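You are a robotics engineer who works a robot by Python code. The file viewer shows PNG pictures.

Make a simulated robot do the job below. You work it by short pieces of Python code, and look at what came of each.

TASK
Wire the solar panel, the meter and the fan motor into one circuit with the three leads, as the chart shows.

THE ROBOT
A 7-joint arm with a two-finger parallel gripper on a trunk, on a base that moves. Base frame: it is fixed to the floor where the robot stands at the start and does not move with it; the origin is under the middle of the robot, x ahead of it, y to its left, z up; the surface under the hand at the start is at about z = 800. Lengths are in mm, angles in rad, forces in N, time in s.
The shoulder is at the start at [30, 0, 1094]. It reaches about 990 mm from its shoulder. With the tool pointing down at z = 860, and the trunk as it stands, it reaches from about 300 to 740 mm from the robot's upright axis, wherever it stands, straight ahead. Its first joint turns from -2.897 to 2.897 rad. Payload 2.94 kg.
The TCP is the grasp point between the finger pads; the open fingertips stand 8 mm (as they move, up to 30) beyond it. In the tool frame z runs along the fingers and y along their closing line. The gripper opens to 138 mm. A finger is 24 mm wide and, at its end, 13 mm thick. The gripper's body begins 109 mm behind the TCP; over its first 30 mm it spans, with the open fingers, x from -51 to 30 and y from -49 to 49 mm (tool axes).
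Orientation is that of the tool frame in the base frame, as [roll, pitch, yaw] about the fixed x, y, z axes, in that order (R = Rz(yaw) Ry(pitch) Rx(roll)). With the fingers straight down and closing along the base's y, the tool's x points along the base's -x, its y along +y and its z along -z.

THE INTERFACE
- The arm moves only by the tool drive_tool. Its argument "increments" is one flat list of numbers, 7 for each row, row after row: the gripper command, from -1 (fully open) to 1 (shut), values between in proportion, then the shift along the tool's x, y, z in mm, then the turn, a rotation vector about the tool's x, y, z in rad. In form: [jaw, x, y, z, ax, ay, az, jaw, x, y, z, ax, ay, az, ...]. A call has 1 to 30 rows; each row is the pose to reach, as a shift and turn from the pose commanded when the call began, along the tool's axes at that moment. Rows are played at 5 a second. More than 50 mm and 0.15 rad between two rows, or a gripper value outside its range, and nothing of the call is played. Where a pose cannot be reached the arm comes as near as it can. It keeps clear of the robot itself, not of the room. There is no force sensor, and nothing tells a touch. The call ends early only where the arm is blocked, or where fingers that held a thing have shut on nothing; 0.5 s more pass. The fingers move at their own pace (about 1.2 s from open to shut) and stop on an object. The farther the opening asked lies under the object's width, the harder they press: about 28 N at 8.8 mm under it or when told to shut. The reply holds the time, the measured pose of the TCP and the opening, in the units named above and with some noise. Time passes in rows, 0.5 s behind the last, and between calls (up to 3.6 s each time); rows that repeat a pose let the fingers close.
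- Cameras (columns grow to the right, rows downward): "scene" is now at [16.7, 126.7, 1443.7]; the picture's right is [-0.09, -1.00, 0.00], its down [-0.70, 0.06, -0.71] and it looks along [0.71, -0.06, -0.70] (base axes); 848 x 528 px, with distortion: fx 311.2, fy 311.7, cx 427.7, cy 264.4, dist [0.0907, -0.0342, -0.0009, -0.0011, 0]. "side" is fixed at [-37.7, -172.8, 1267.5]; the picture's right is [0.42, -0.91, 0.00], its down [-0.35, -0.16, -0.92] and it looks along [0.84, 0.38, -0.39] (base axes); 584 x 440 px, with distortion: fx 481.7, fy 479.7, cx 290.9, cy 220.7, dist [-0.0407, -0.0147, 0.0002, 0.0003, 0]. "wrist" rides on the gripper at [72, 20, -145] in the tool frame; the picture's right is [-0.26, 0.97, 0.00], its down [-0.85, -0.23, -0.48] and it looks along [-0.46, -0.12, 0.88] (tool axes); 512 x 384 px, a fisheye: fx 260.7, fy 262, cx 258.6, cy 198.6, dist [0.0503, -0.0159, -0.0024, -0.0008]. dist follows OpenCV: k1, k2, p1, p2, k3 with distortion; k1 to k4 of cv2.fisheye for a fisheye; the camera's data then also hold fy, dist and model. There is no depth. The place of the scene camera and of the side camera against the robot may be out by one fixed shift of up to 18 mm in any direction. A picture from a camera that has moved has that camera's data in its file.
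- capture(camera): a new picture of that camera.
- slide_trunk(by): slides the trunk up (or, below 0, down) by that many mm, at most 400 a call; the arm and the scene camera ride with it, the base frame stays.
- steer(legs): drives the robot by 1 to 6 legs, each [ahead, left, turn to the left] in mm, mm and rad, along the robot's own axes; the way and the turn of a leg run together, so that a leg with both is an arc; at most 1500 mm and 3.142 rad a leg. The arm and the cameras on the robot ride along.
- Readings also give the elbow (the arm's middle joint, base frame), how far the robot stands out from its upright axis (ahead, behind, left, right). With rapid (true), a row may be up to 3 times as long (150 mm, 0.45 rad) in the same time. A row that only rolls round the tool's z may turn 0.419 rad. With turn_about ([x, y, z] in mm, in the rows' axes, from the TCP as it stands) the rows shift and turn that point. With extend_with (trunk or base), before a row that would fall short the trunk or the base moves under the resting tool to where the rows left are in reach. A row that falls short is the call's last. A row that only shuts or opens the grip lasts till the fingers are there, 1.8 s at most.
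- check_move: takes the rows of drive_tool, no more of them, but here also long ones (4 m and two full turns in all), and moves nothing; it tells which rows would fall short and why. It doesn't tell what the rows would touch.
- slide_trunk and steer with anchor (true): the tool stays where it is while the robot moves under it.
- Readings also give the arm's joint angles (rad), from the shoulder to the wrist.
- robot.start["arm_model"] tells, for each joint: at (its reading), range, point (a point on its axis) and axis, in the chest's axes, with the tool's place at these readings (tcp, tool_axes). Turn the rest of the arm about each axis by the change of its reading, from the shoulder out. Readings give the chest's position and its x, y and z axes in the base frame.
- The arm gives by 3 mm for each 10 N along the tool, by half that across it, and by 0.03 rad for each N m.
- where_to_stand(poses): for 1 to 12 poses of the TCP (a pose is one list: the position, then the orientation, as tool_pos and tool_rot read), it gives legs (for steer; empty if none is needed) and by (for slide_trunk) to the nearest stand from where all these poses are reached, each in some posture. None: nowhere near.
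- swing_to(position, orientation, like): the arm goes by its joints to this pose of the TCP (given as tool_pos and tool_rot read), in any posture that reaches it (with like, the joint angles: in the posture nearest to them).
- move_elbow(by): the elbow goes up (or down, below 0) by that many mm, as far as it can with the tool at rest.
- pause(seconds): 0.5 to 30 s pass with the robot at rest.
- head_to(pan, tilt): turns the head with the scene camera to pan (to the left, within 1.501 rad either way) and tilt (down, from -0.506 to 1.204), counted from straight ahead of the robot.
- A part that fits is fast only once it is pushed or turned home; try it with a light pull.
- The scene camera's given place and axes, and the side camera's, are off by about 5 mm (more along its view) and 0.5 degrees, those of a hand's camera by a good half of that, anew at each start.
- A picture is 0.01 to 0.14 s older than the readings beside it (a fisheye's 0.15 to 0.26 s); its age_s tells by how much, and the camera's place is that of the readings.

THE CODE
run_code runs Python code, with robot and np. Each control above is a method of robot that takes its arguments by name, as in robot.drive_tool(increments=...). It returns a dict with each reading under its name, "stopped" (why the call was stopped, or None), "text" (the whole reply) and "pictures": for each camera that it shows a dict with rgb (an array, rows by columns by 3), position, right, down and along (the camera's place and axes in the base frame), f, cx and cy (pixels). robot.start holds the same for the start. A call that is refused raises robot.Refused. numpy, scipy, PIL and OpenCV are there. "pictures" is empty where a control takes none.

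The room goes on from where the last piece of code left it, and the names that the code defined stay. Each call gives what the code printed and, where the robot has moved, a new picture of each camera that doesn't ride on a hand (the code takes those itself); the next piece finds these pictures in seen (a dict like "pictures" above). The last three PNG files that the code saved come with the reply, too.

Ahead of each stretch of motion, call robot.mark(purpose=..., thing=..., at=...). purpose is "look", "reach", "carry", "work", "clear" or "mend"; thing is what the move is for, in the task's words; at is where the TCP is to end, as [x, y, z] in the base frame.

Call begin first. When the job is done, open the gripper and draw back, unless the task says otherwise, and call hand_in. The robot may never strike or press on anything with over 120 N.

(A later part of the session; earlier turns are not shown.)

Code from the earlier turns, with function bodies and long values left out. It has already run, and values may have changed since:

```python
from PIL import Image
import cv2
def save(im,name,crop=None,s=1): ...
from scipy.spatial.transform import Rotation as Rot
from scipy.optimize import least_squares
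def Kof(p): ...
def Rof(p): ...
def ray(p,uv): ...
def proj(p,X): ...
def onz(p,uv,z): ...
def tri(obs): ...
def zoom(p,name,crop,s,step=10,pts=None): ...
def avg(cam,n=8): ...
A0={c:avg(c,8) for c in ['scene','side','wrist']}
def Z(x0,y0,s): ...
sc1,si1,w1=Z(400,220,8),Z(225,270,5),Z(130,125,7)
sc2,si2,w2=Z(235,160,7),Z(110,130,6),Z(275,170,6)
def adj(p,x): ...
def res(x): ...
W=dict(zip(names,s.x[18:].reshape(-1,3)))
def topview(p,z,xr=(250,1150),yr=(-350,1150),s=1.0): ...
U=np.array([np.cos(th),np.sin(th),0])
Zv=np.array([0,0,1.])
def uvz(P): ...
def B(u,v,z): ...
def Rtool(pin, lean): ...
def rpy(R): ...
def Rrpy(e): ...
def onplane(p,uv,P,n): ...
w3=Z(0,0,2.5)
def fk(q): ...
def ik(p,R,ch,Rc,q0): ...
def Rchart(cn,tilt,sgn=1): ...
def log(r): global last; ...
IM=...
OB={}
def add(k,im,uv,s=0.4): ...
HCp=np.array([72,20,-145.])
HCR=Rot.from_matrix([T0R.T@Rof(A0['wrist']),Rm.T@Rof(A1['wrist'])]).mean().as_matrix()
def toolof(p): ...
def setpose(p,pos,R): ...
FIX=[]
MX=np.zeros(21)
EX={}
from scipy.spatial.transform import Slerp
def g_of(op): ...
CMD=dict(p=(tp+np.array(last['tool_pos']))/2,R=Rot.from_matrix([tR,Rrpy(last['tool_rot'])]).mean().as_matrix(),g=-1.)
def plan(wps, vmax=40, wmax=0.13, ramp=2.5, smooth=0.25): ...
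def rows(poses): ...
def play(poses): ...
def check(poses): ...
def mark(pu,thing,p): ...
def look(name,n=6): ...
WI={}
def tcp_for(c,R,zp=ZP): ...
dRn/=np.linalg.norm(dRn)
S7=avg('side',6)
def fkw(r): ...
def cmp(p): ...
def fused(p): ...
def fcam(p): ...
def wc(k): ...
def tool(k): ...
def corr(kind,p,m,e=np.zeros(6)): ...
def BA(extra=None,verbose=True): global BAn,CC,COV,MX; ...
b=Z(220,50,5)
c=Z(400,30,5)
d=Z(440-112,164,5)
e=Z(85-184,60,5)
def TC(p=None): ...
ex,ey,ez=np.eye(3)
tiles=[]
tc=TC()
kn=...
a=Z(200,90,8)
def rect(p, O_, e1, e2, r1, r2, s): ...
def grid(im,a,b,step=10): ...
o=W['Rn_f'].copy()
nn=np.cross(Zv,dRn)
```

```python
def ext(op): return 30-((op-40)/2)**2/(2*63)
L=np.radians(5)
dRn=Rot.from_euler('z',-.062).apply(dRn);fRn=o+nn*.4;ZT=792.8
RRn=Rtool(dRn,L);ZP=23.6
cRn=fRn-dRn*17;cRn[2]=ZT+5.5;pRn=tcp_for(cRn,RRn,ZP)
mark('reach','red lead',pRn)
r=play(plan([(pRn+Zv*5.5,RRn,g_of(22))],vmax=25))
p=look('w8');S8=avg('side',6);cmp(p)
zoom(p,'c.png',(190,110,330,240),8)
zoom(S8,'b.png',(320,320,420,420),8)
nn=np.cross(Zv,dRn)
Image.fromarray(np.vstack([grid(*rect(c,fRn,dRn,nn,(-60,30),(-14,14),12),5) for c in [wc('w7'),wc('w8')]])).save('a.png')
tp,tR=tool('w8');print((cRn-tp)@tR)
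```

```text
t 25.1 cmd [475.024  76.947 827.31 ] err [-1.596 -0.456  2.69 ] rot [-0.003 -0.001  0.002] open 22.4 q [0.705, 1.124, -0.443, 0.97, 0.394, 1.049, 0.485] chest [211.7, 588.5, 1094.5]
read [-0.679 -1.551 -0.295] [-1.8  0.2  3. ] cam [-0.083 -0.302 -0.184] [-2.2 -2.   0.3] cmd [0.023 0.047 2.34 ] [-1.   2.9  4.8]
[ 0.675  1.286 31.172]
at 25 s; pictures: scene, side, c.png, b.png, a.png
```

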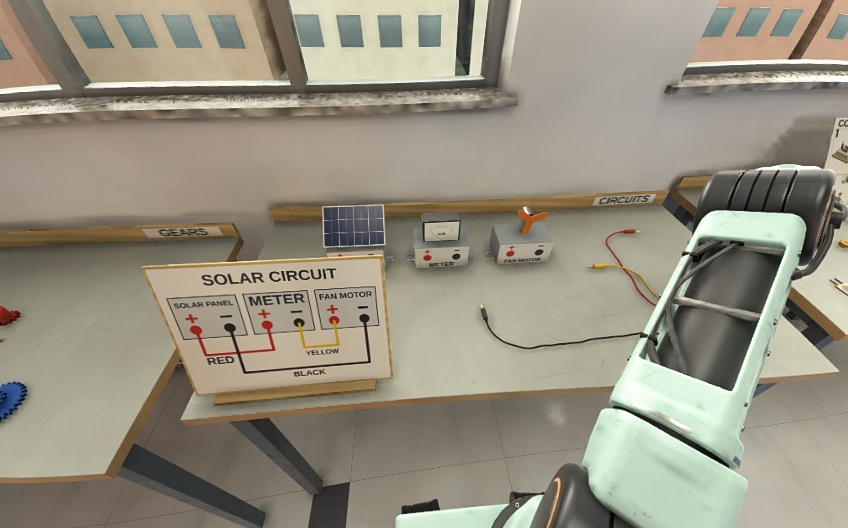

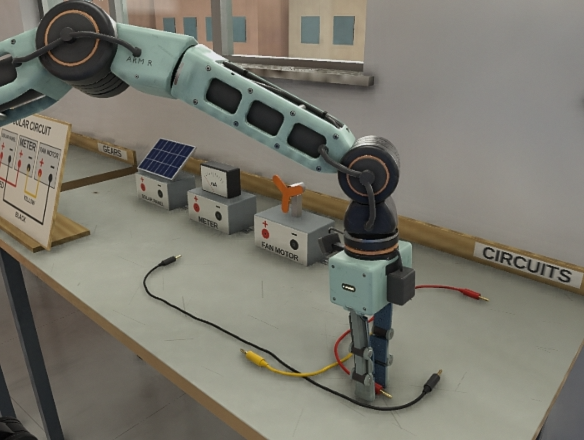

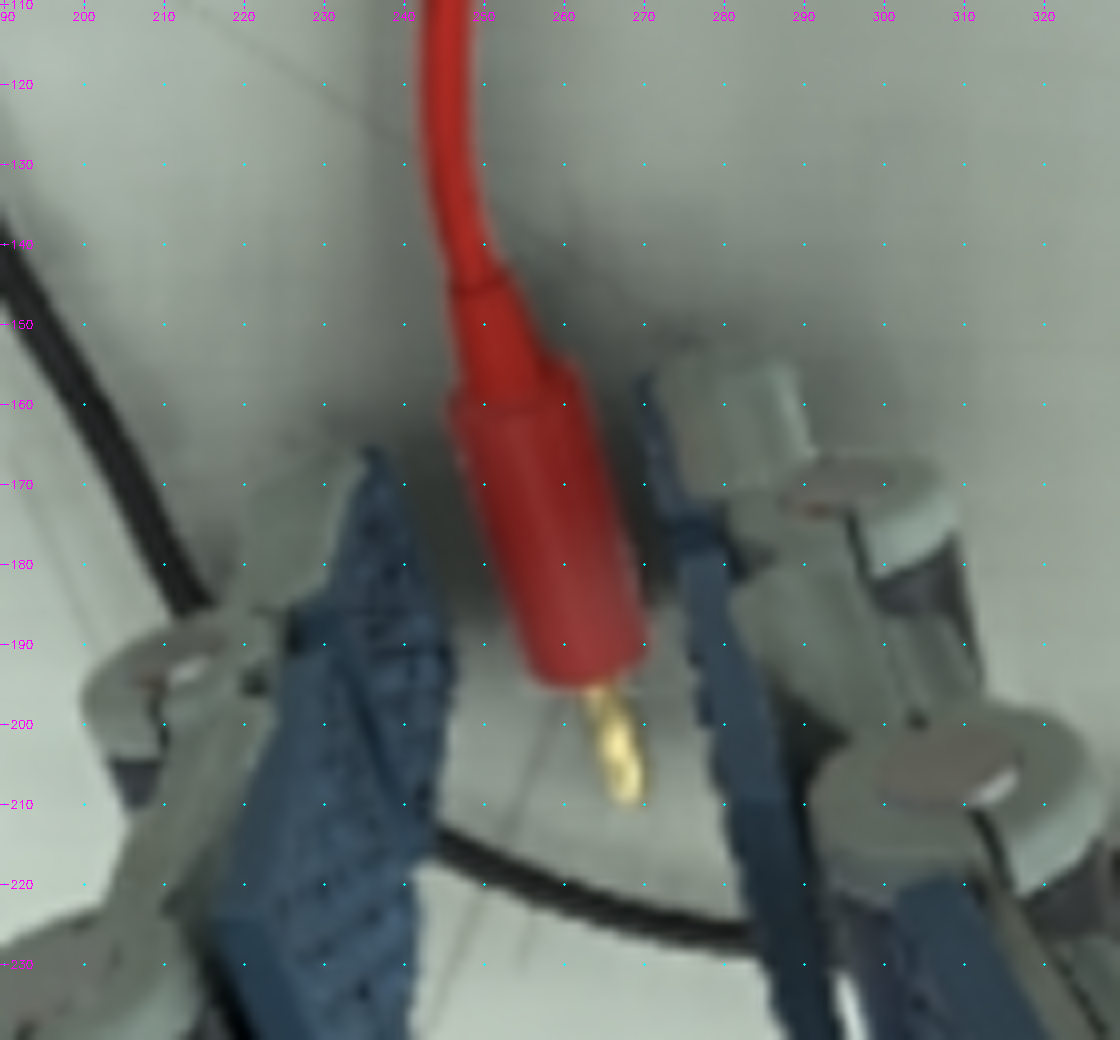

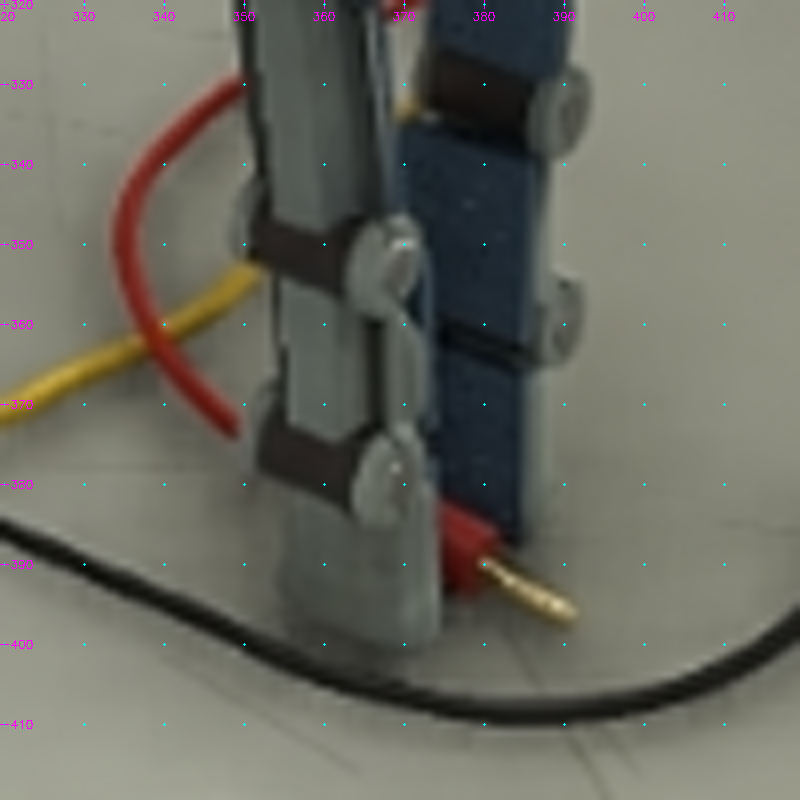

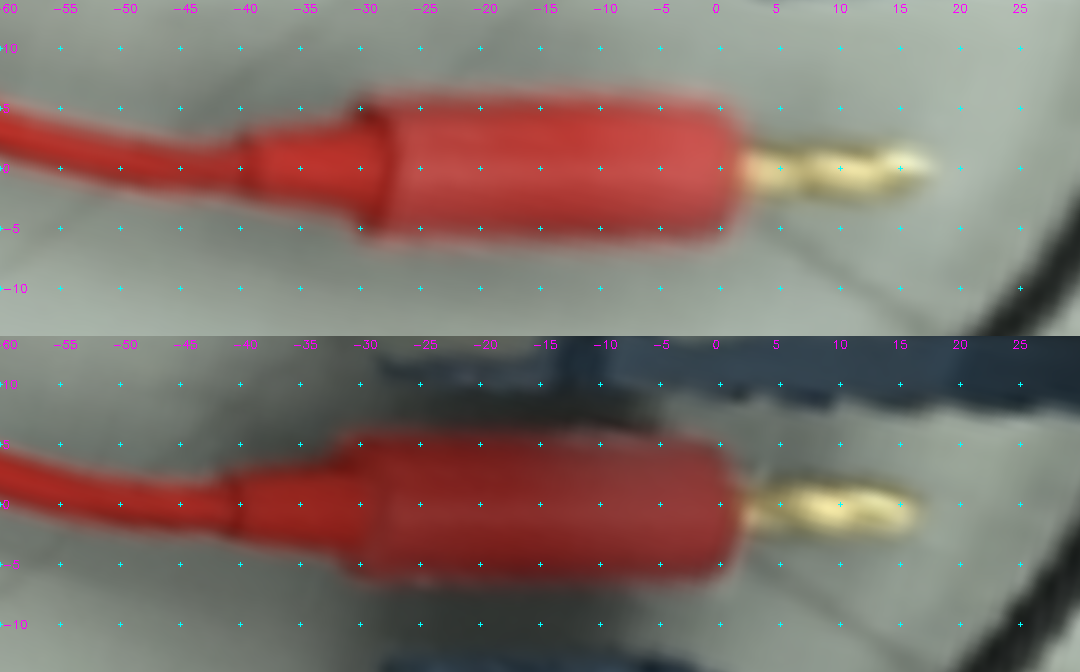

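```python
print(last['text'])
til=[]
for k,S_,op in [('w7',S7,36),('w8',S8,22.4)]:
    tp,tR=tool(k);pts=[tp+tR@np.array([x,y,ext(op)]) for x in(-12,12) for y in (-op/2-13,-op/2,op/2,op/2+13)]+[fRn,fRn+dRn*17.5]
    til.append(zoom(S_['rgb']*1.4,None,(340,330,405,415),11,10,proj(CC['si'],pts)))
Image.fromarray(np.hstack(til)).save('a.png')
```

```text
t: 25.1
tool_pos: [475.9, -59.2, 830.0]
tool_rot: [3.141, 0.09, 1.28]
opening: 22.4
joint angles: [0.705, 1.124, -0.443, 0.97, 0.394, 1.049, 0.485]
elbow: [410.9, 288.6, 1222.5]
joints allow a turn about the tool's z of: [2.793, -3.84]
trunk travel left (down, up): [-314.0, 139.0]
robot x, y, heading: [209.2, 587.7, -0.289]
stands out: [486.0, 283.0, 283.0, 583.0]
chest position: [211.7, 588.5, 1094.5]
chest axes: [[0.9585, -0.2849, 0.0006], [0.2849, 0.9585, -0.0007], [-0.0004, 0.0008, 1.0]]
head pan, tilt: [-0.086, 0.777]
at 25 s; pictures: a.png
```

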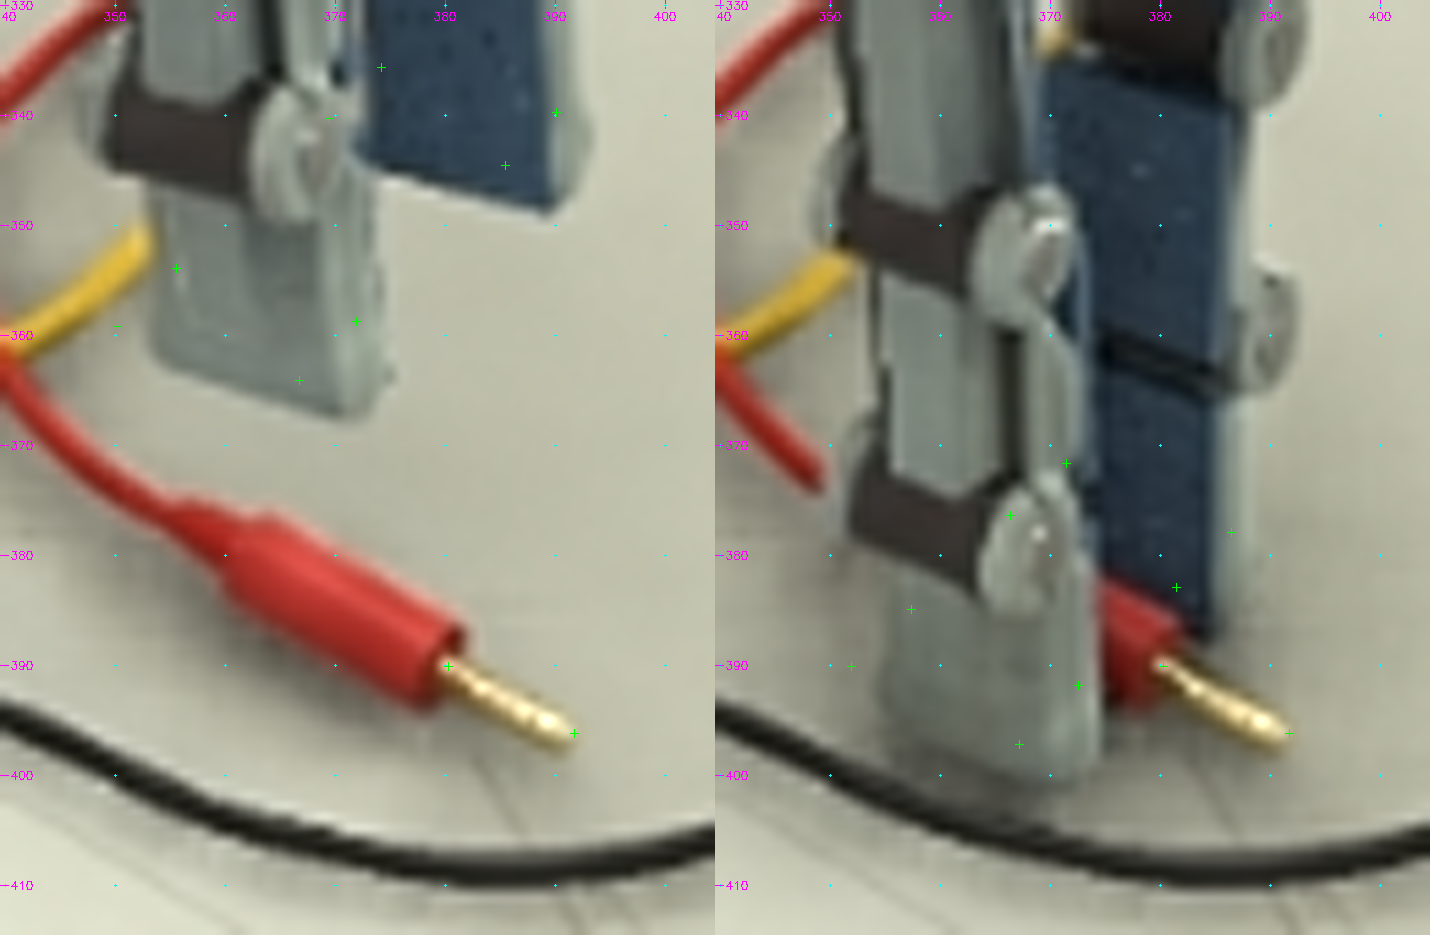

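```python
def fkw(r):
    p,R,_=fk(np.array(r['joint angles']));Rc=Rot.from_matrix(np.array(r['chest axes']).T).as_matrix();return np.array(r['chest position'])+Rc@p,Rc@R
ESIG={'w0':[12,12,.7,.002,.002,.015],'sc0':[12,12,2,.003,.003,.015],'si':[12,12,3,.004,.004,.015],'sc1':[2,2,2,.003,.003,.003],'w1':[.6]*3+[.002]*3}
def BA(extra=None,verbose=True):
    global MX,CC,COV,BAn
    for k in WI:
        if any(k in o for o in OB.values()) or any(k==f[1] for f in FIX): IM[k]=('wrist',fcam(WI[k]))
    ims=list(IM);nm=[k for k in OB if len(OB[k])>1];BAn=nm
    for k in nm:
        if k not in W: W[k]=tri([(corr(*IM[i],MX,EX.get(i,np.zeros(6))),o[0]) for i,o in OB[k].items()])[0]
    by={i:[(j,*OB[k][i]) for j,k in enumerate(nm) if i in OB[k]] for i in ims}
    by={i:(np.array([a[0] for a in l]),np.array([a[1] for a in l]),np.array([a[2] for a in l])) for i,l in by.items() if l}
    n0=21+6*len(ims);pri=np.r_[5,5,8,[.008]*3,5,5,8,[.008]*3,2.5,2.5,4,[.005]*3,10,10,10]
    es=np.array([ESIG.get(i,[.35]*3+[.001]*3) for i in ims])
    TP={w:toolof(IM[w][1]) for w in set(f[1] for f in FIX)};cache={}
    def f(x):
        C={}
        for j,i in enumerate(ims):
            key=(i,x[:21].tobytes(),x[21+6*j:27+6*j].tobytes())
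            if key not in cache: cache[key]=corr(*IM[i],x[:21],x[21+6*j:27+6*j])
            C[i]=cache[key]
        X=x[n0:].reshape(-1,3);r=[x[:21]/pri,(x[21:n0].reshape(-1,6)/es).ravel()]
        for i,(ix,uv,sg) in by.items(): r.append(((proj(C[i],X[ix]).reshape(-1,2)-uv)/sg[:,None]).ravel())
        if extra: r.append(np.array(extra(dict(zip(nm,X)))))
        for i,w,pt,uv,sg in FIX:
            j=ims.index(w);e=x[21+6*j:27+6*j];o=TP[w][1]@pt
            r.append((proj(C[i],TP[w][0]+e[:3]+o+np.cross(e[3:],o))-uv)/sg)
        return np.concatenate(r)
    x0=np.r_[MX,np.concatenate([EX.get(i,np.zeros(6)) for i in ims]),np.array([W[k] for k in nm]).ravel()]
    s=least_squares(f,x0,x_scale='jac',loss='soft_l1',f_scale=2,max_nfev=25,ftol=1e-5);MX=s.x[:21]
    for j,i in enumerate(ims): EX[i]=s.x[21+6*j:27+6*j]
    CC={i:corr(*IM[i],MX,EX[i]) for i in ims};W.update(zip(nm,s.x[n0:].reshape(-1,3)))
    sd=np.sqrt(np.diag(np.linalg.inv(s.jac.T@s.jac)));COV=dict(zip(nm,sd[n0:].reshape(-1,3)))
    print('cost',round(s.cost,1),'dof',len(s.fun)-len(x0),'wrist',MX[12:18]*[1,1,1,1e3,1e3,1e3],sd[12:18]*[1,1,1,1e3,1e3,1e3])
    if verbose:
        print(MX[:12],MX[18:],s.fun[-2*len(FIX):].round(1))
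        for i in ims: print(i,EX[i]*[1,1,1,1e3,1e3,1e3])
    bad=[(k,i,(proj(CC[i],W[k])-o[0]).round(1)) for k in nm for i,o in OB[k].items() if np.linalg.norm(proj(CC[i],W[k])-o[0])>3.2*o[1]];print('bad',bad)
a=Z(340,330,11);b=Z(340-65,330,11);c=Z(190,110,8)
FIX+= [('si','w7',np.array([-12,18,30.]),np.array(a(548,214)),.5),('si','w8',np.array([-12,11.2,29.4]),np.array(b(1214,640)),.6)]
add('Rn_tip','w8',c(630,806),.6)
def extra(X): return [(X['burn'][2]-800)/1.5]+[(X[k][2]-805.5)/1.5 for k in ['Rn_f','Yn_f','Yf_f','Kr_f','Kl_f','Rf_f']]
BA(extra)
for k in BAn:
    if k[0] not in 'c': print(k,uvz(W[k]),COV[k])
```

```text
cost 78.7 dof 289 wrist [-0.172 -0.98   0.209  0.056  1.329  2.29 ] [0.494 0.458 0.596 1.572 1.407 1.489]
[-0.432  1.008  8.221  0.    -0.004 -0.004  0.15  -0.024  1.925  0.001  0.    -0.001] [  9.127   0.561 -14.897] [ 1.7  0.2  0.8  0.6 -1.6  0.2 -0.6  0.1  1.1  0.2  0.2 -0.3 -1.3 -0.6 -0.9  0.7 -1.1  0.1 -1.2  0.3]
sc0 [ 1.378  0.549  0.382  0.195  0.152 -0.559]
si [ 4.062  0.883 -0.097 -0.12  -0.254  1.031]
w0 [ 1.642  0.577  0.193  0.525 -0.147  0.556]
sc1 [ 0.183 -0.017 -0.832 -0.258 -0.086  0.825]
w1 [-0.021  0.429 -0.036  0.789 -0.55   0.061]
w2 [ 0.011 -0.114 -0.023 -0.234  0.034  0.397]
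w5 [ 0.028 -0.061  0.147 -0.354 -0.27  -0.115]
w6 [-0.277 -0.012 -0.192  0.357  0.508 -0.359]
w7 [ 0.042  0.49  -0.061  0.43  -0.093 -0.086]
w8 [ 0.177 -0.412  0.157 -0.11  -0.032  0.043]
bad []
Yn_tip [414.528 264.117 804.571] [0.734 0.678 0.865]
Yn_f [413.361 247.712 805.638] [0.717 0.688 0.752]
Yf_tip [651.518 262.732 803.313] [0.802 0.696 0.911]
Yf_f [650.571 246.086 805.32 ] [0.823 0.697 0.793]
Rn_tip [473.889  45.312 804.554] [0.545 0.615 0.707]
Rn_f [473.555  62.418 806.023] [0.93  0.7   0.866]
Rf_tip [790.123  36.41  804.226] [1.214 0.97  1.119]
Rf_f [789.056  53.102 805.202] [1.351 0.952 1.   ]
Kr_tip [564.652  19.909 805.117] [0.753 0.743 0.874]
Kr_f [547.254  18.745 806.017] [1.124 0.84  0.943]
x1 [643.202 165.868 799.33 ] [1.202 0.997 1.358]
x2 [490.623 139.995 800.712] [0.97  0.89  1.319]
x3 [432.826 158.339 804.057] [0.954 0.984 1.21 ]
F+ [687.05  473.022 837.796] [0.744 0.511 0.739]
F- [686.267 393.195 837.748] [0.686 0.478 0.722]
M+ [689.569 703.67  837.408] [0.741 0.738 0.911]
M- [688.437 623.104 837.721] [0.811 0.538 0.836]
F_tl [689.58  506.703 870.351] [1.074 0.714 1.023]
F_tr [687.928 359.679 871.161] [0.975 0.668 0.992]
F_br [687.287 360.095 799.924] [1.09  0.706 1.154]
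F_btr [772.871 358.774 871.205] [1.581 0.789 1.239]
M_tl [692.1   737.199 870.526] [0.824 0.847 1.11 ]
M_tr [690.131 589.783 871.116] [1.127 0.726 1.083]
M_br [687.665 588.281 802.349] [1.4   0.853 1.367]
S_br [691.987 820.291 799.768] [1.117 1.031 1.336]
S_btr [775.445 815.143 872.949] [5.24  3.265 2.792]
P_tr [786.484 812.995 950.823] [1.088 0.898 1.31 ]
P_br [703.145 813.575 879.941] [0.985 0.891 1.28 ]
Kl_tip [545.52  579.064 804.885] [0.855 0.729 0.986]
Kl_f [529.253 578.438 805.093] [0.943 0.766 0.89 ]
C_br [496.317 709.276 810.509] [0.942 0.765 1.171]
CB_bk [608.736 720.666 809.821] [3.914 2.806 2.715]
C_tl [ 652.353 1055.709 1061.063] [2.053 1.328 1.409]
C_tr [ 586.249  693.487 1060.603] [0.94  0.711 0.883]
C_bl [ 560.457 1071.241  811.678] [1.618 1.38  1.813]
CB_fl [ 538.258 1041.866  808.513] [1.482 1.276 1.721]
CB_fr [484.821 746.7   807.912] [1.008 0.815 1.224]
S- [691.25  853.814 837.565] [0.693 0.767 1.046]
S+ [692.117 933.775 837.775] [0.715 0.728 1.152]
burn [ 638.817 1101.417  798.74 ] [0.764 0.856 1.176]
at 25 s; pictures: none, as the robot has not moved
```

```python
ZT=800.
ZC=ZT+5.5
o=W['Rn_f'].copy();o[2]=ZC
Image.fromarray(np.vstack([grid(*rect(c,o,dRn,nn,(-60,30),(-14,14),12),5) for c in [wc('w7'),wc('w8'),CC['si']]])).save('a.png')
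tp,tR=tool('w8');print((o-tp)@tR,uvz(tp),uvz(CMD['p']),dRn@tR)
print('corner z',(tp+tR@np.array([12,0,29.4]))[2])
```

```text
[-12.647   0.031  25.505] [473.615  77.358 829.733] [475.024  76.947 827.31 ] [-0.996 -0.003  0.092]
corner z 799.3537098388371
at 25 s; pictures: a.png
```

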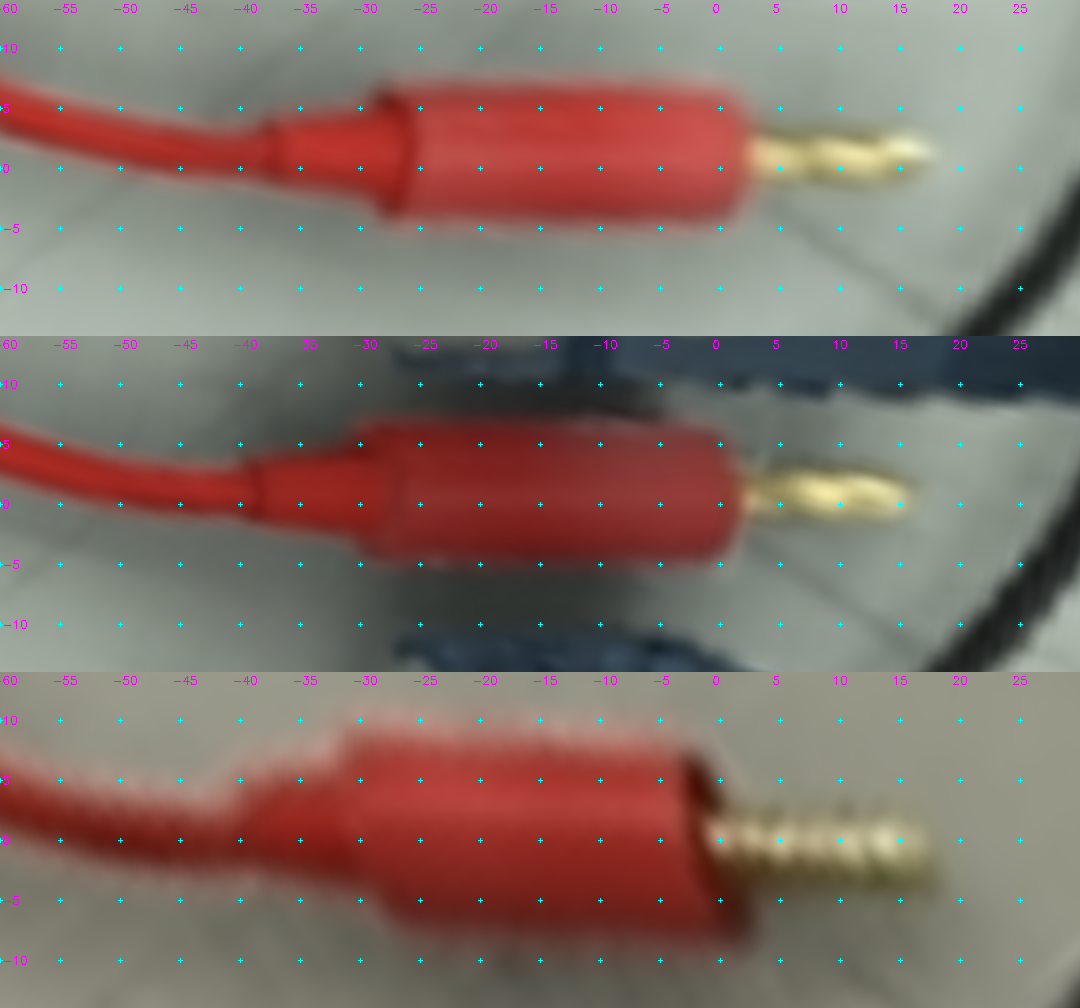

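```python
pRn=CMD['p']-dRn*4.5;pRn[2]=829.0
mark('reach','red lead',pRn)
p1=CMD['p']-dRn*1.0;p1[2]=831
r=play([(p1,RRn,g_of(22)),(pRn+Zv*2,RRn,g_of(22)),(pRn+Zv*.5,RRn,g_of(18)),(pRn,RRn,1.)])
p=look('w9');S9=avg('side',6);cmp(p)
zoom(p['rgb']*1.3,'c.png',(190,110,330,240),8)
zoom(S9['rgb']*1.3,'b.png',(320,320,420,420),8)
tp,tR=tool('w9');print(uvz(tp))
```

```text
t 26.7 cmd [475.063  81.447 829.   ] err [-1.563 -0.56   1.6  ] rot [-0.002  0.004 -0.002] open 11.9 q [0.696, 1.112, -0.443, 0.993, 0.394, 1.04, 0.49] chest [211.9, 586.5, 1095.0]
read [-0.98  -1.424  0.163] [3.  0.2 2.5] cam [-0.943 -1.94   0.885] [-0.5  1.4  2.8] cmd [-0.266  0.136  1.705] [-0.8  2.   0.3]
[473.609  81.031 830.233]
at 27 s; pictures: scene, side, c.png, b.png
```

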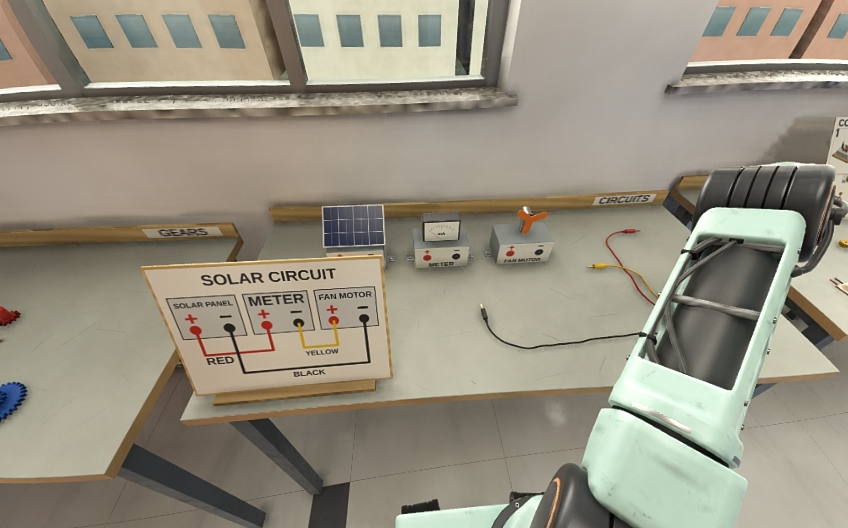

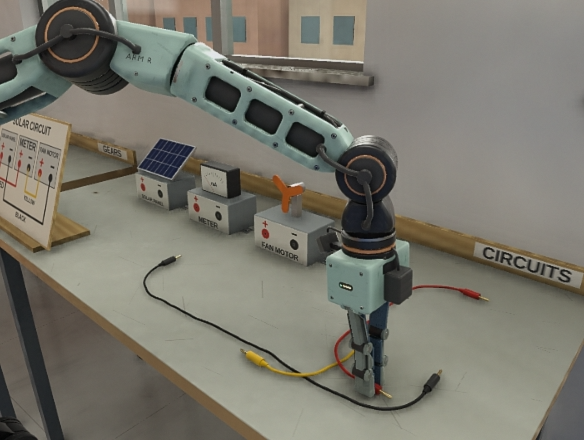

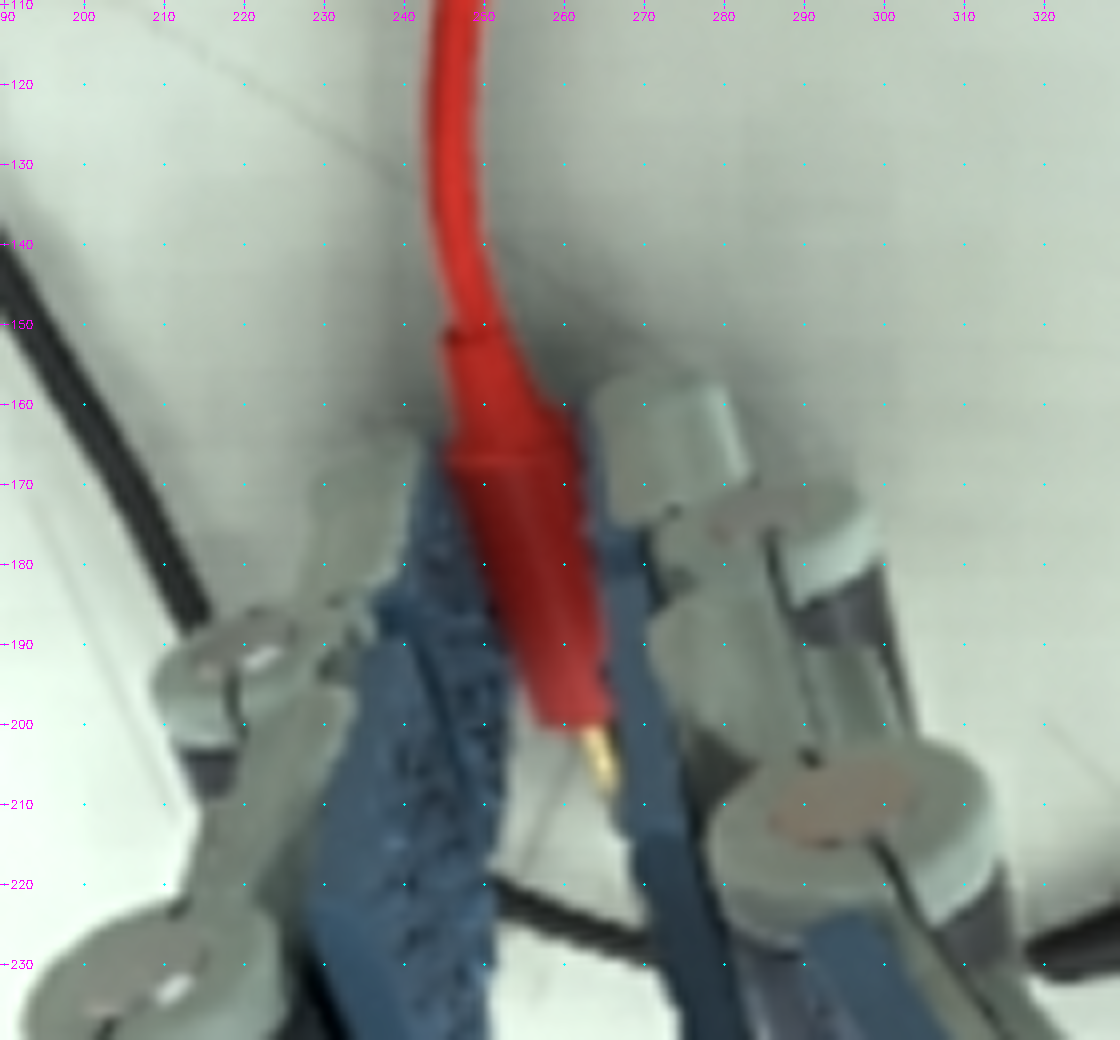

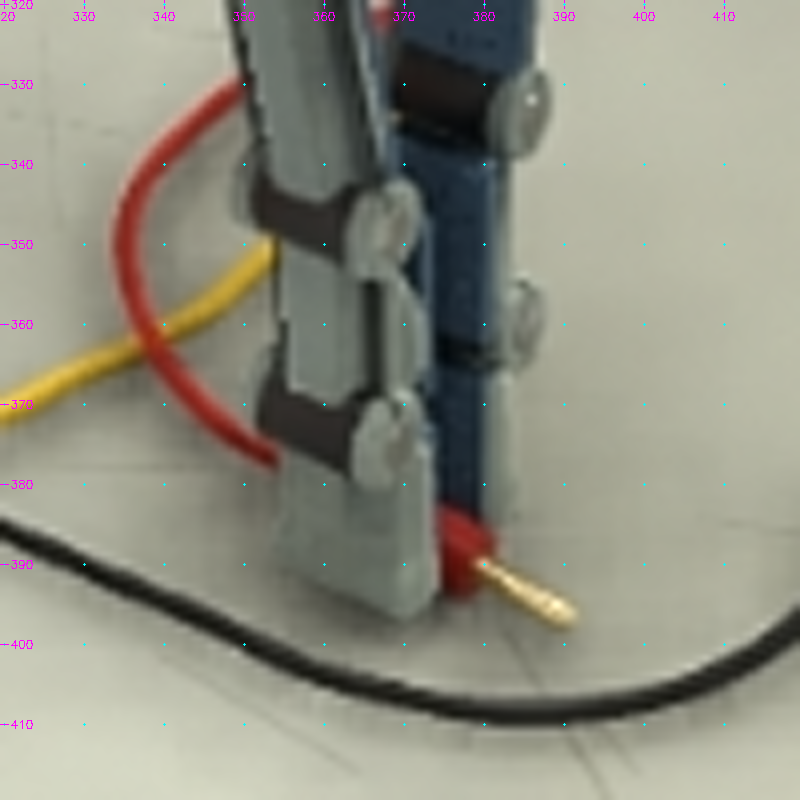

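```python
N=Rot.from_euler('z',-.0107).apply(U);T=np.cross(Zv,N)
RI=Rtool(N,L)
def sl(Ra,Rb,t): return Slerp([0,1],Rot.from_matrix([Ra,Rb]))([t]).as_matrix()[0]
mark('carry','red lead',tcp_for(W['S+']-N*45,RI))
pl=plan([(B(480,90,900),sl(RRn,RI,.05),1.),(B(585,250,935),sl(RRn,RI,.6),1.),(B(632,540,915),RI,1.)],vmax=36)
check(pl);r=play(pl)
p=look('w10');S10=avg('side',6);cmp(p)
zoom(p,'c.png',(0,0,512,384),2.5,20)
zoom(S10,'b.png',(130,170,450,420),4,20)
```

```text
every row is in reach
t 31.2 cmd [632. 540. 915.] err [-1.665 -0.618  1.8  ] rot [ 0.003 -0.002  0.   ] open 11.9 q [0.08, 0.634, -0.098, 1.564, 0.101, 0.86, -0.215] chest [211.9, 586.5, 1094.6]
read [ 0.841 -0.421 -0.12 ] [2.5 0.9 1.3] cam [ 0.033 -1.074  0.667] [ 0.3 -0.3 -2.1] cmd [-0.65   0.202  1.825] [5.1 2.6 1.3]
at 31 s; pictures: scene, side, c.png, b.png
```

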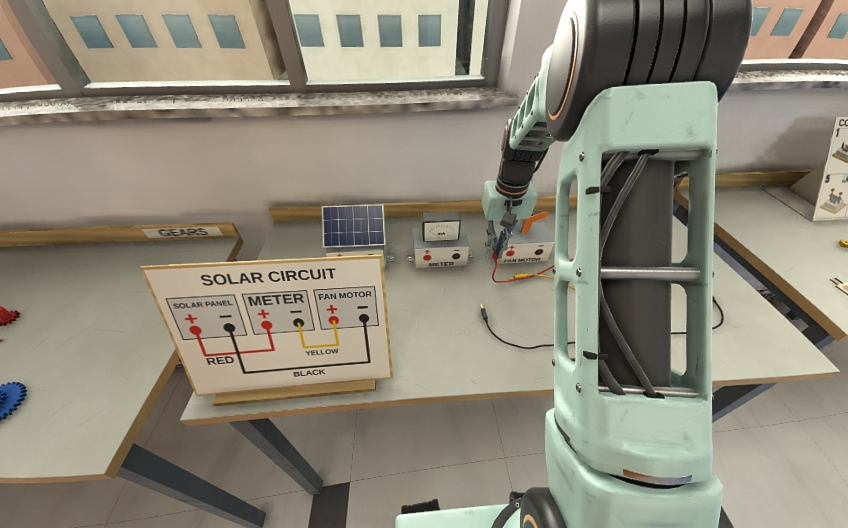

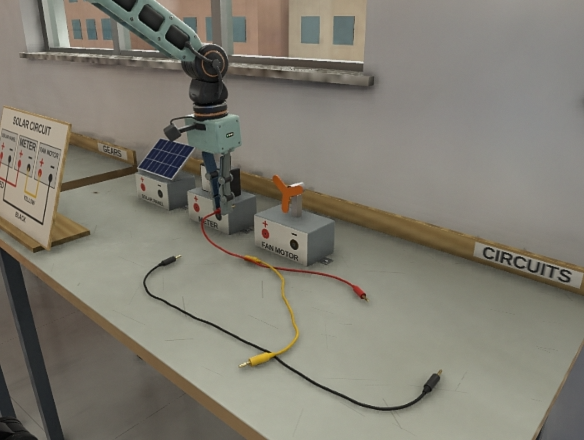

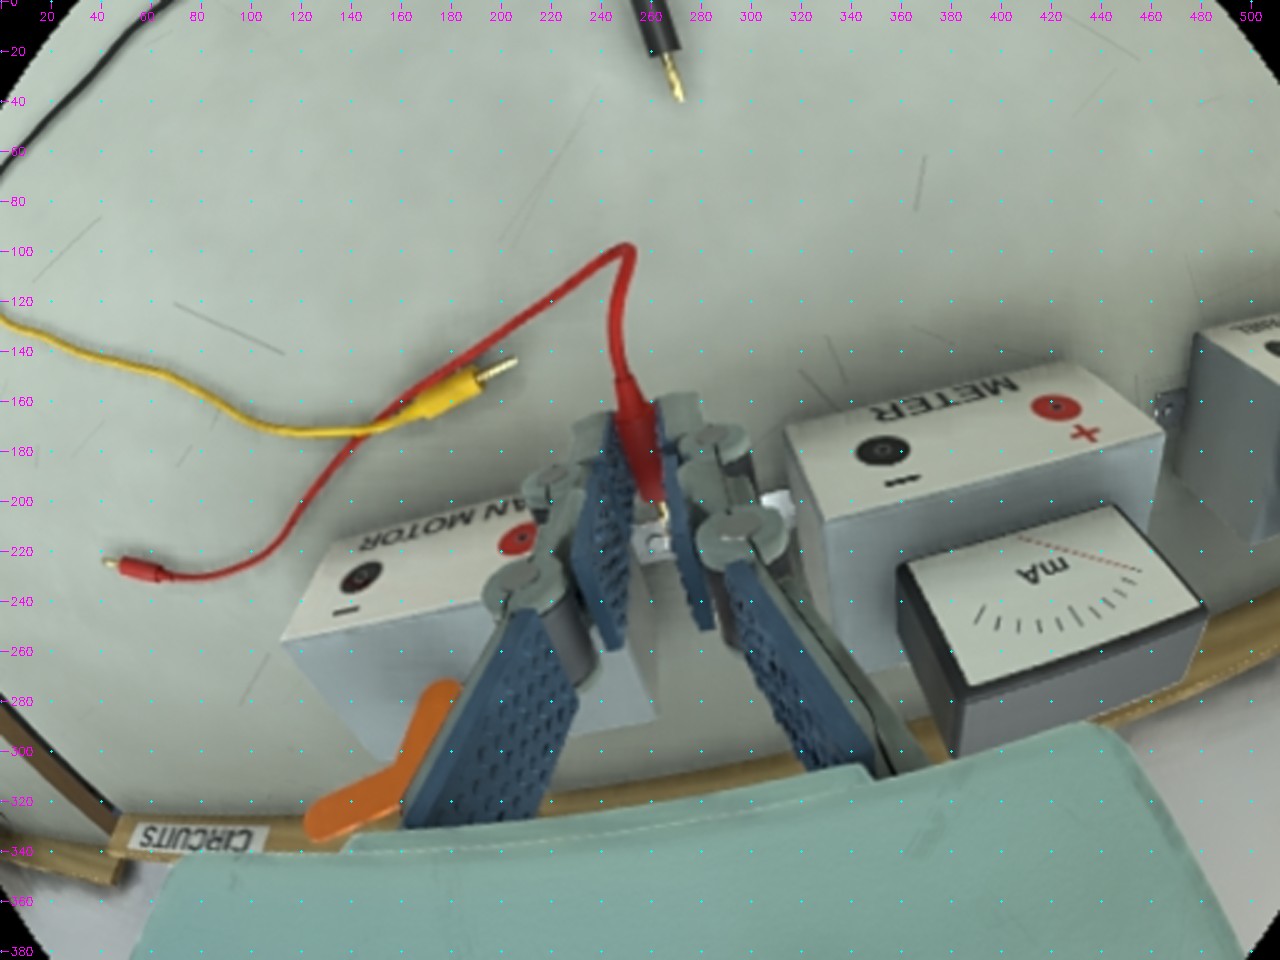

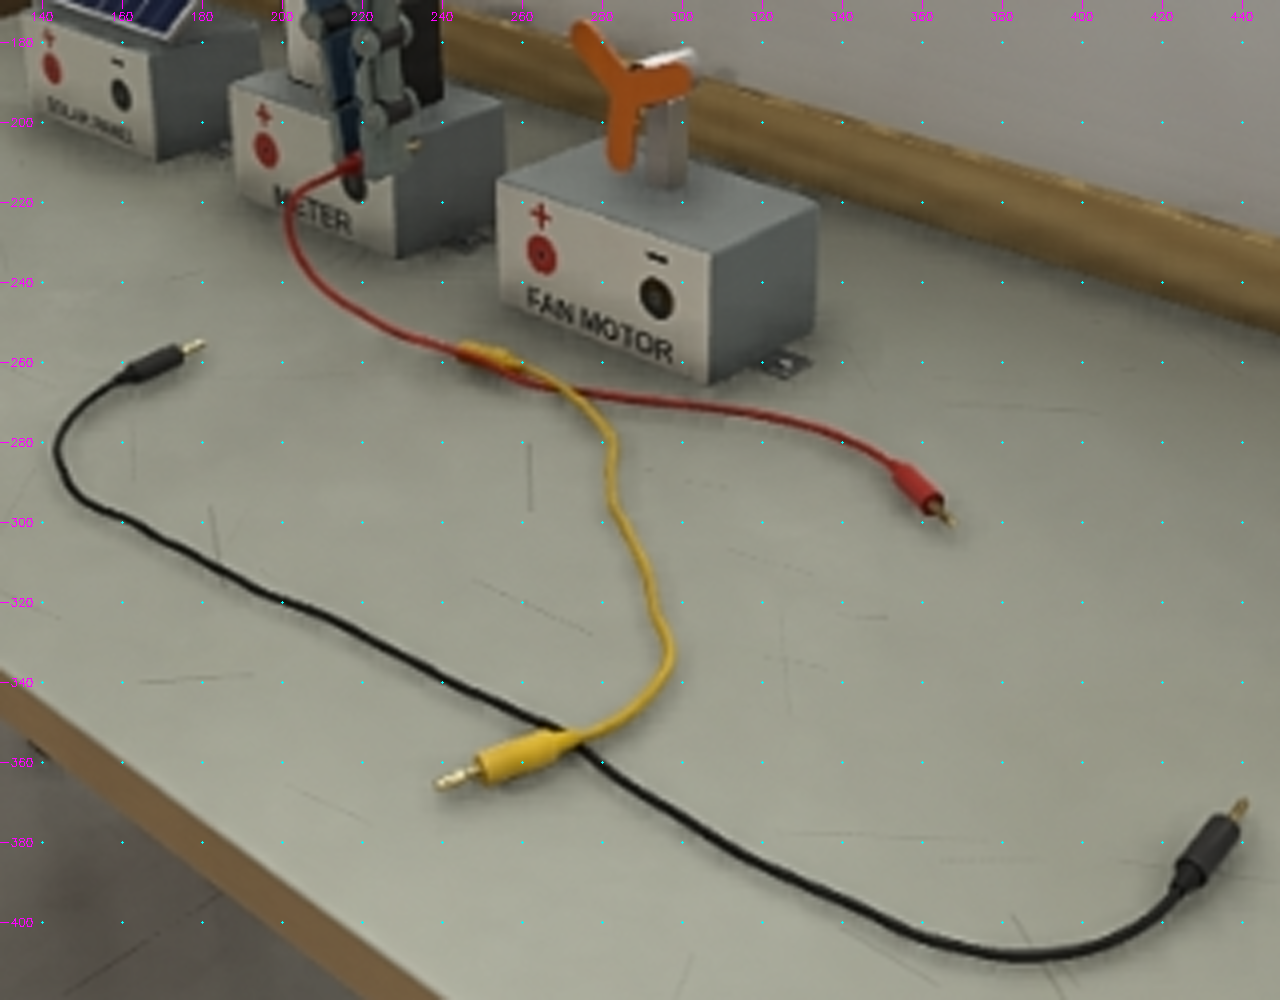

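```python
mark('carry','red lead',tcp_for(W['S+']-N*45,RI))
pl=plan([(B(632,780,905),RI,1.),(B(630,893,885),RI,1.)],vmax=32)
r=play(pl)
p=look('w11');S11=avg('side',6);cmp(p)
zoom(p,'c.png',(0,0,512,384),2.5,20)
zoom(S11,'b.png',(80,130,400,400),4,20)
```

```text
t 34.6 cmd [630. 893. 885.] err [ 0.171 -0.734  0.9  ] rot [ 0.003 -0.002 -0.001] open 11.9 q [-0.524, 0.822, -0.089, 1.312, 0.035, 0.927, 0.452] chest [211.8, 586.5, 1094.6]
read [ 0.768 -0.489  0.828] [2.  1.6 0.6] cam [ 1.142 -0.369  2.144] [-0.6  1.8 -1.8] cmd [1.027 0.239 1.712] [ 4.5  3.3 -0.3]
at 35 s; pictures: scene, side, c.png, b.png
```

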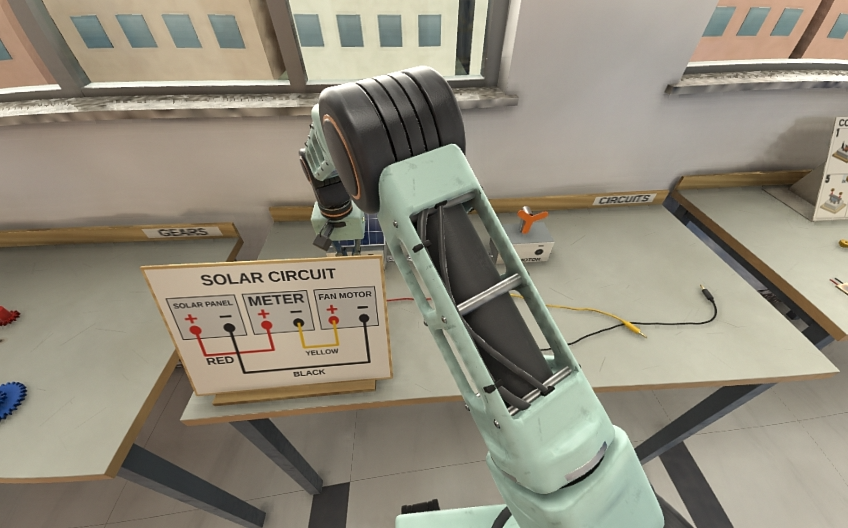

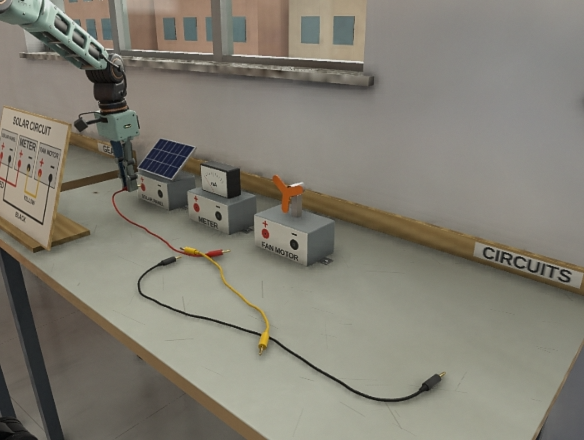

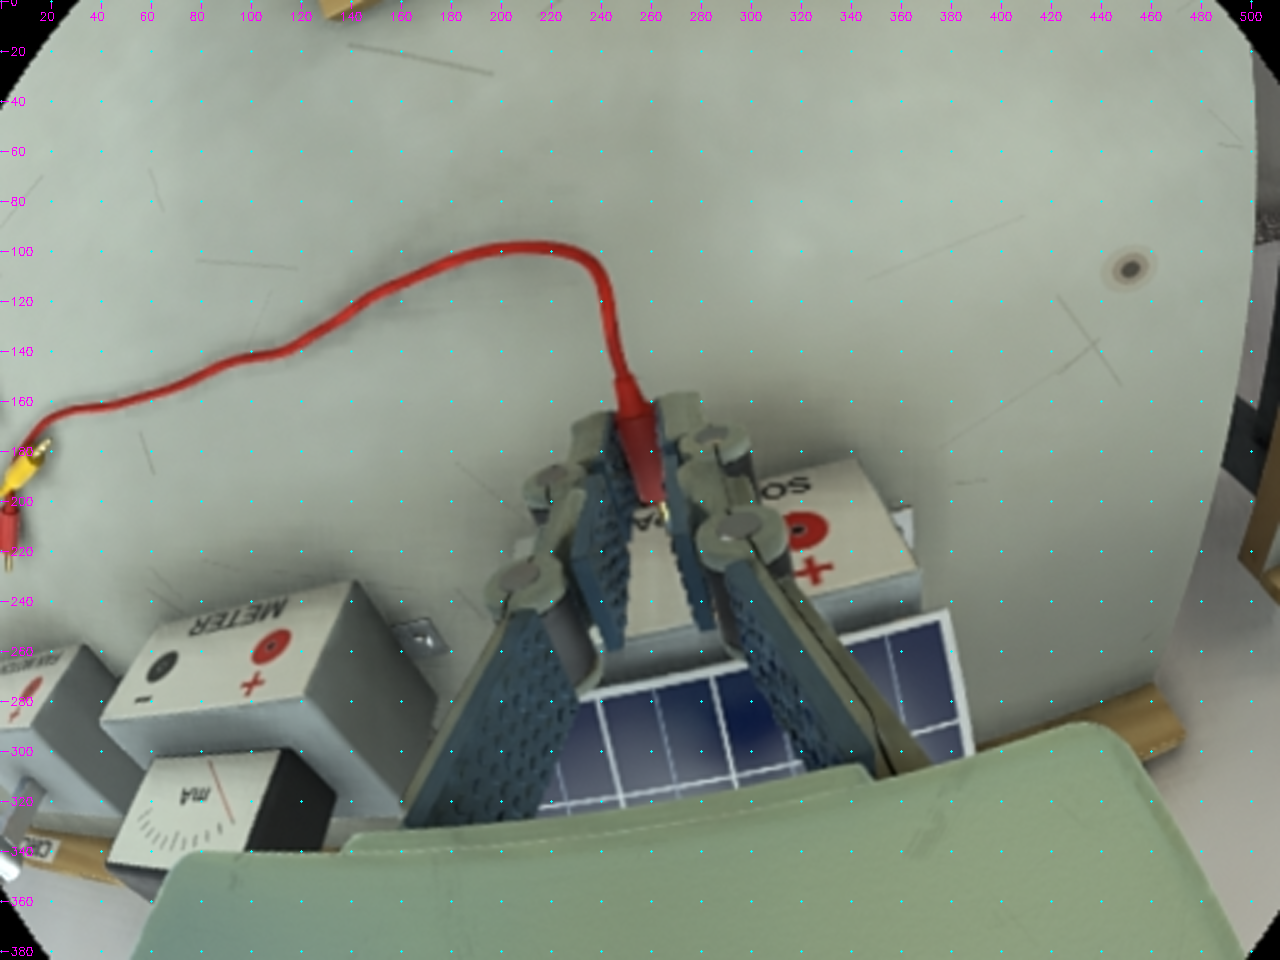

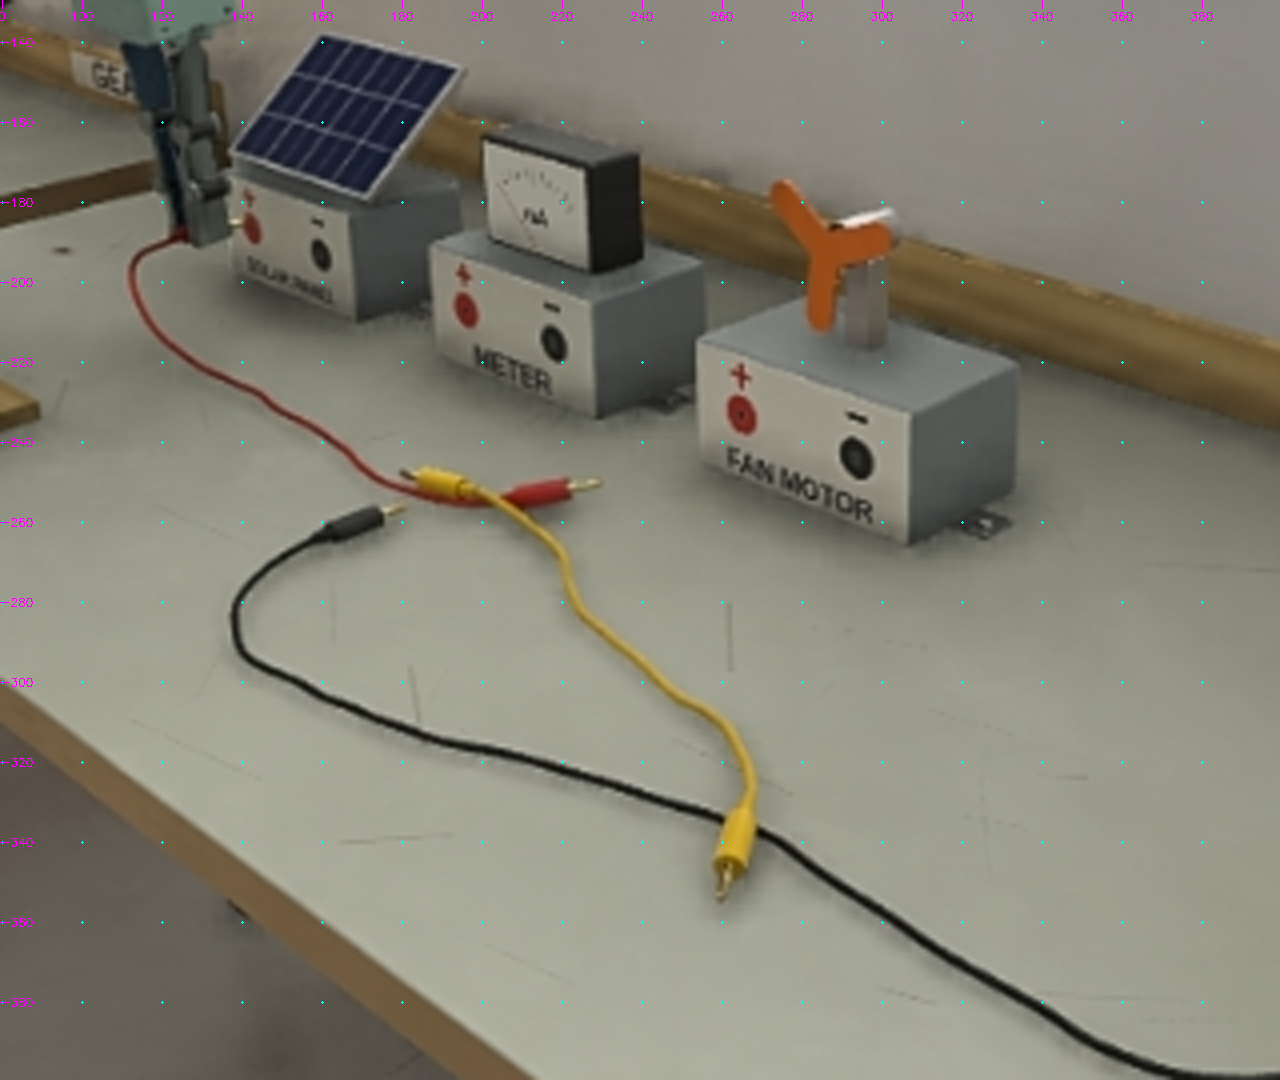

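```python
from scipy.ndimage import map_coordinates,gaussian_filter1d
def samp(p,X):
    uv=proj(p,X.reshape(-1,3));return np.stack([map_coordinates(p['rgb'][...,c],[uv[:,1],uv[:,0]],order=3,mode='nearest') for c in range(3)],-1).reshape(*X.shape[:-1],3)
def ring(p,C,arc=(0,360),R0=None,rr=(7.,14.)):
    C=C.copy()
    for it in range(3):
        an=np.radians(np.arange(arc[0],arc[1],6));rs=np.arange(rr[0]-1.5,rr[1]+1.5,.1)
        D=np.cos(an)[:,None]*(-T)+np.sin(an)[:,None]*Zv
        g=samp(p,C+D[:,None]*rs[None,:,None])[...,1];dg=gaussian_filter1d(g,4,axis=1,order=1)
        k=dg[:,15:-15].argmax(1)+15;e=rs[k];xy=np.c_[e*np.cos(an),e*np.sin(an)]
        f=lambda x:np.hypot(*(xy-x[:2]).T)-(R0 if R0 else x[2])
        s=least_squares(f,[0,0,10.5],loss='cauchy',f_scale=.25);C=C-T*s.x[0]+Zv*s.x[1]
    return C,s.x[2],np.median(abs(s.fun))
def ringshow(p,C,R=10.,s=10,h=17):
    im,a,b=rect(p,C,-T,Zv,(-h,h),(-h,h),s);im=np.clip(im*1.2,0,255).astype(np.uint8);cv2.circle(im,(h*s,h*s),int(R*s),(0,255,0),1);cv2.drawMarker(im,(h*s,h*s),(0,255,0),cv2.MARKER_CROSS,7,1);return im
til=[]
for w,k,arc in [('w10','M-',(0,360)),('w10','M+',(0,360)),('w10','F-',(0,360)),('w11','M+',(0,360)),('w11','M-',(0,360)),('w5','S+',(0,360)),('w5','S-',(0,360)),('w6','F-',(0,360)),('w10','F+',(-95,105)),('w11','S+',(60,300))]:
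    c=wc(w);C,R_,e=ring(c,W[k],arc);print(w,k,uvz(C),round(R_,2),round(e,2));til.append(ringshow(c,C,R_))
Image.fromarray(np.vstack([np.hstack(til[:5]),np.hstack(til[5:])])).save('a.png')
Image.fromarray(np.hstack([zoom(WI[k]['rgb']*1.3,None,(230,140,285,225),10) for k in ['w9','w10','w11']])).save('b.png')
```

```text
w10 M- [688.424 621.898 839.825] 10.84 0.14
w10 M+ [689.548 701.705 839.436] 10.85 0.06
w10 F- [686.254 392.001 839.738] 10.71 0.15
w11 M+ [689.556 702.403 839.339] 10.78 0.12
w11 M- [688.433 622.762 839.607] 10.8 0.1
w5 S+ [692.117 933.742 838.105] 10.84 0.1
w5 S- [691.25  853.752 837.446] 10.84 0.16
w6 F- [686.267 393.203 837.909] 10.91 0.09
w10 F+ [687.032 471.337 839.789] 10.28 0.09
w11 S+ [692.101 932.243 839.064] 10.9 0.11
at 35 s; pictures: a.png, b.png
```

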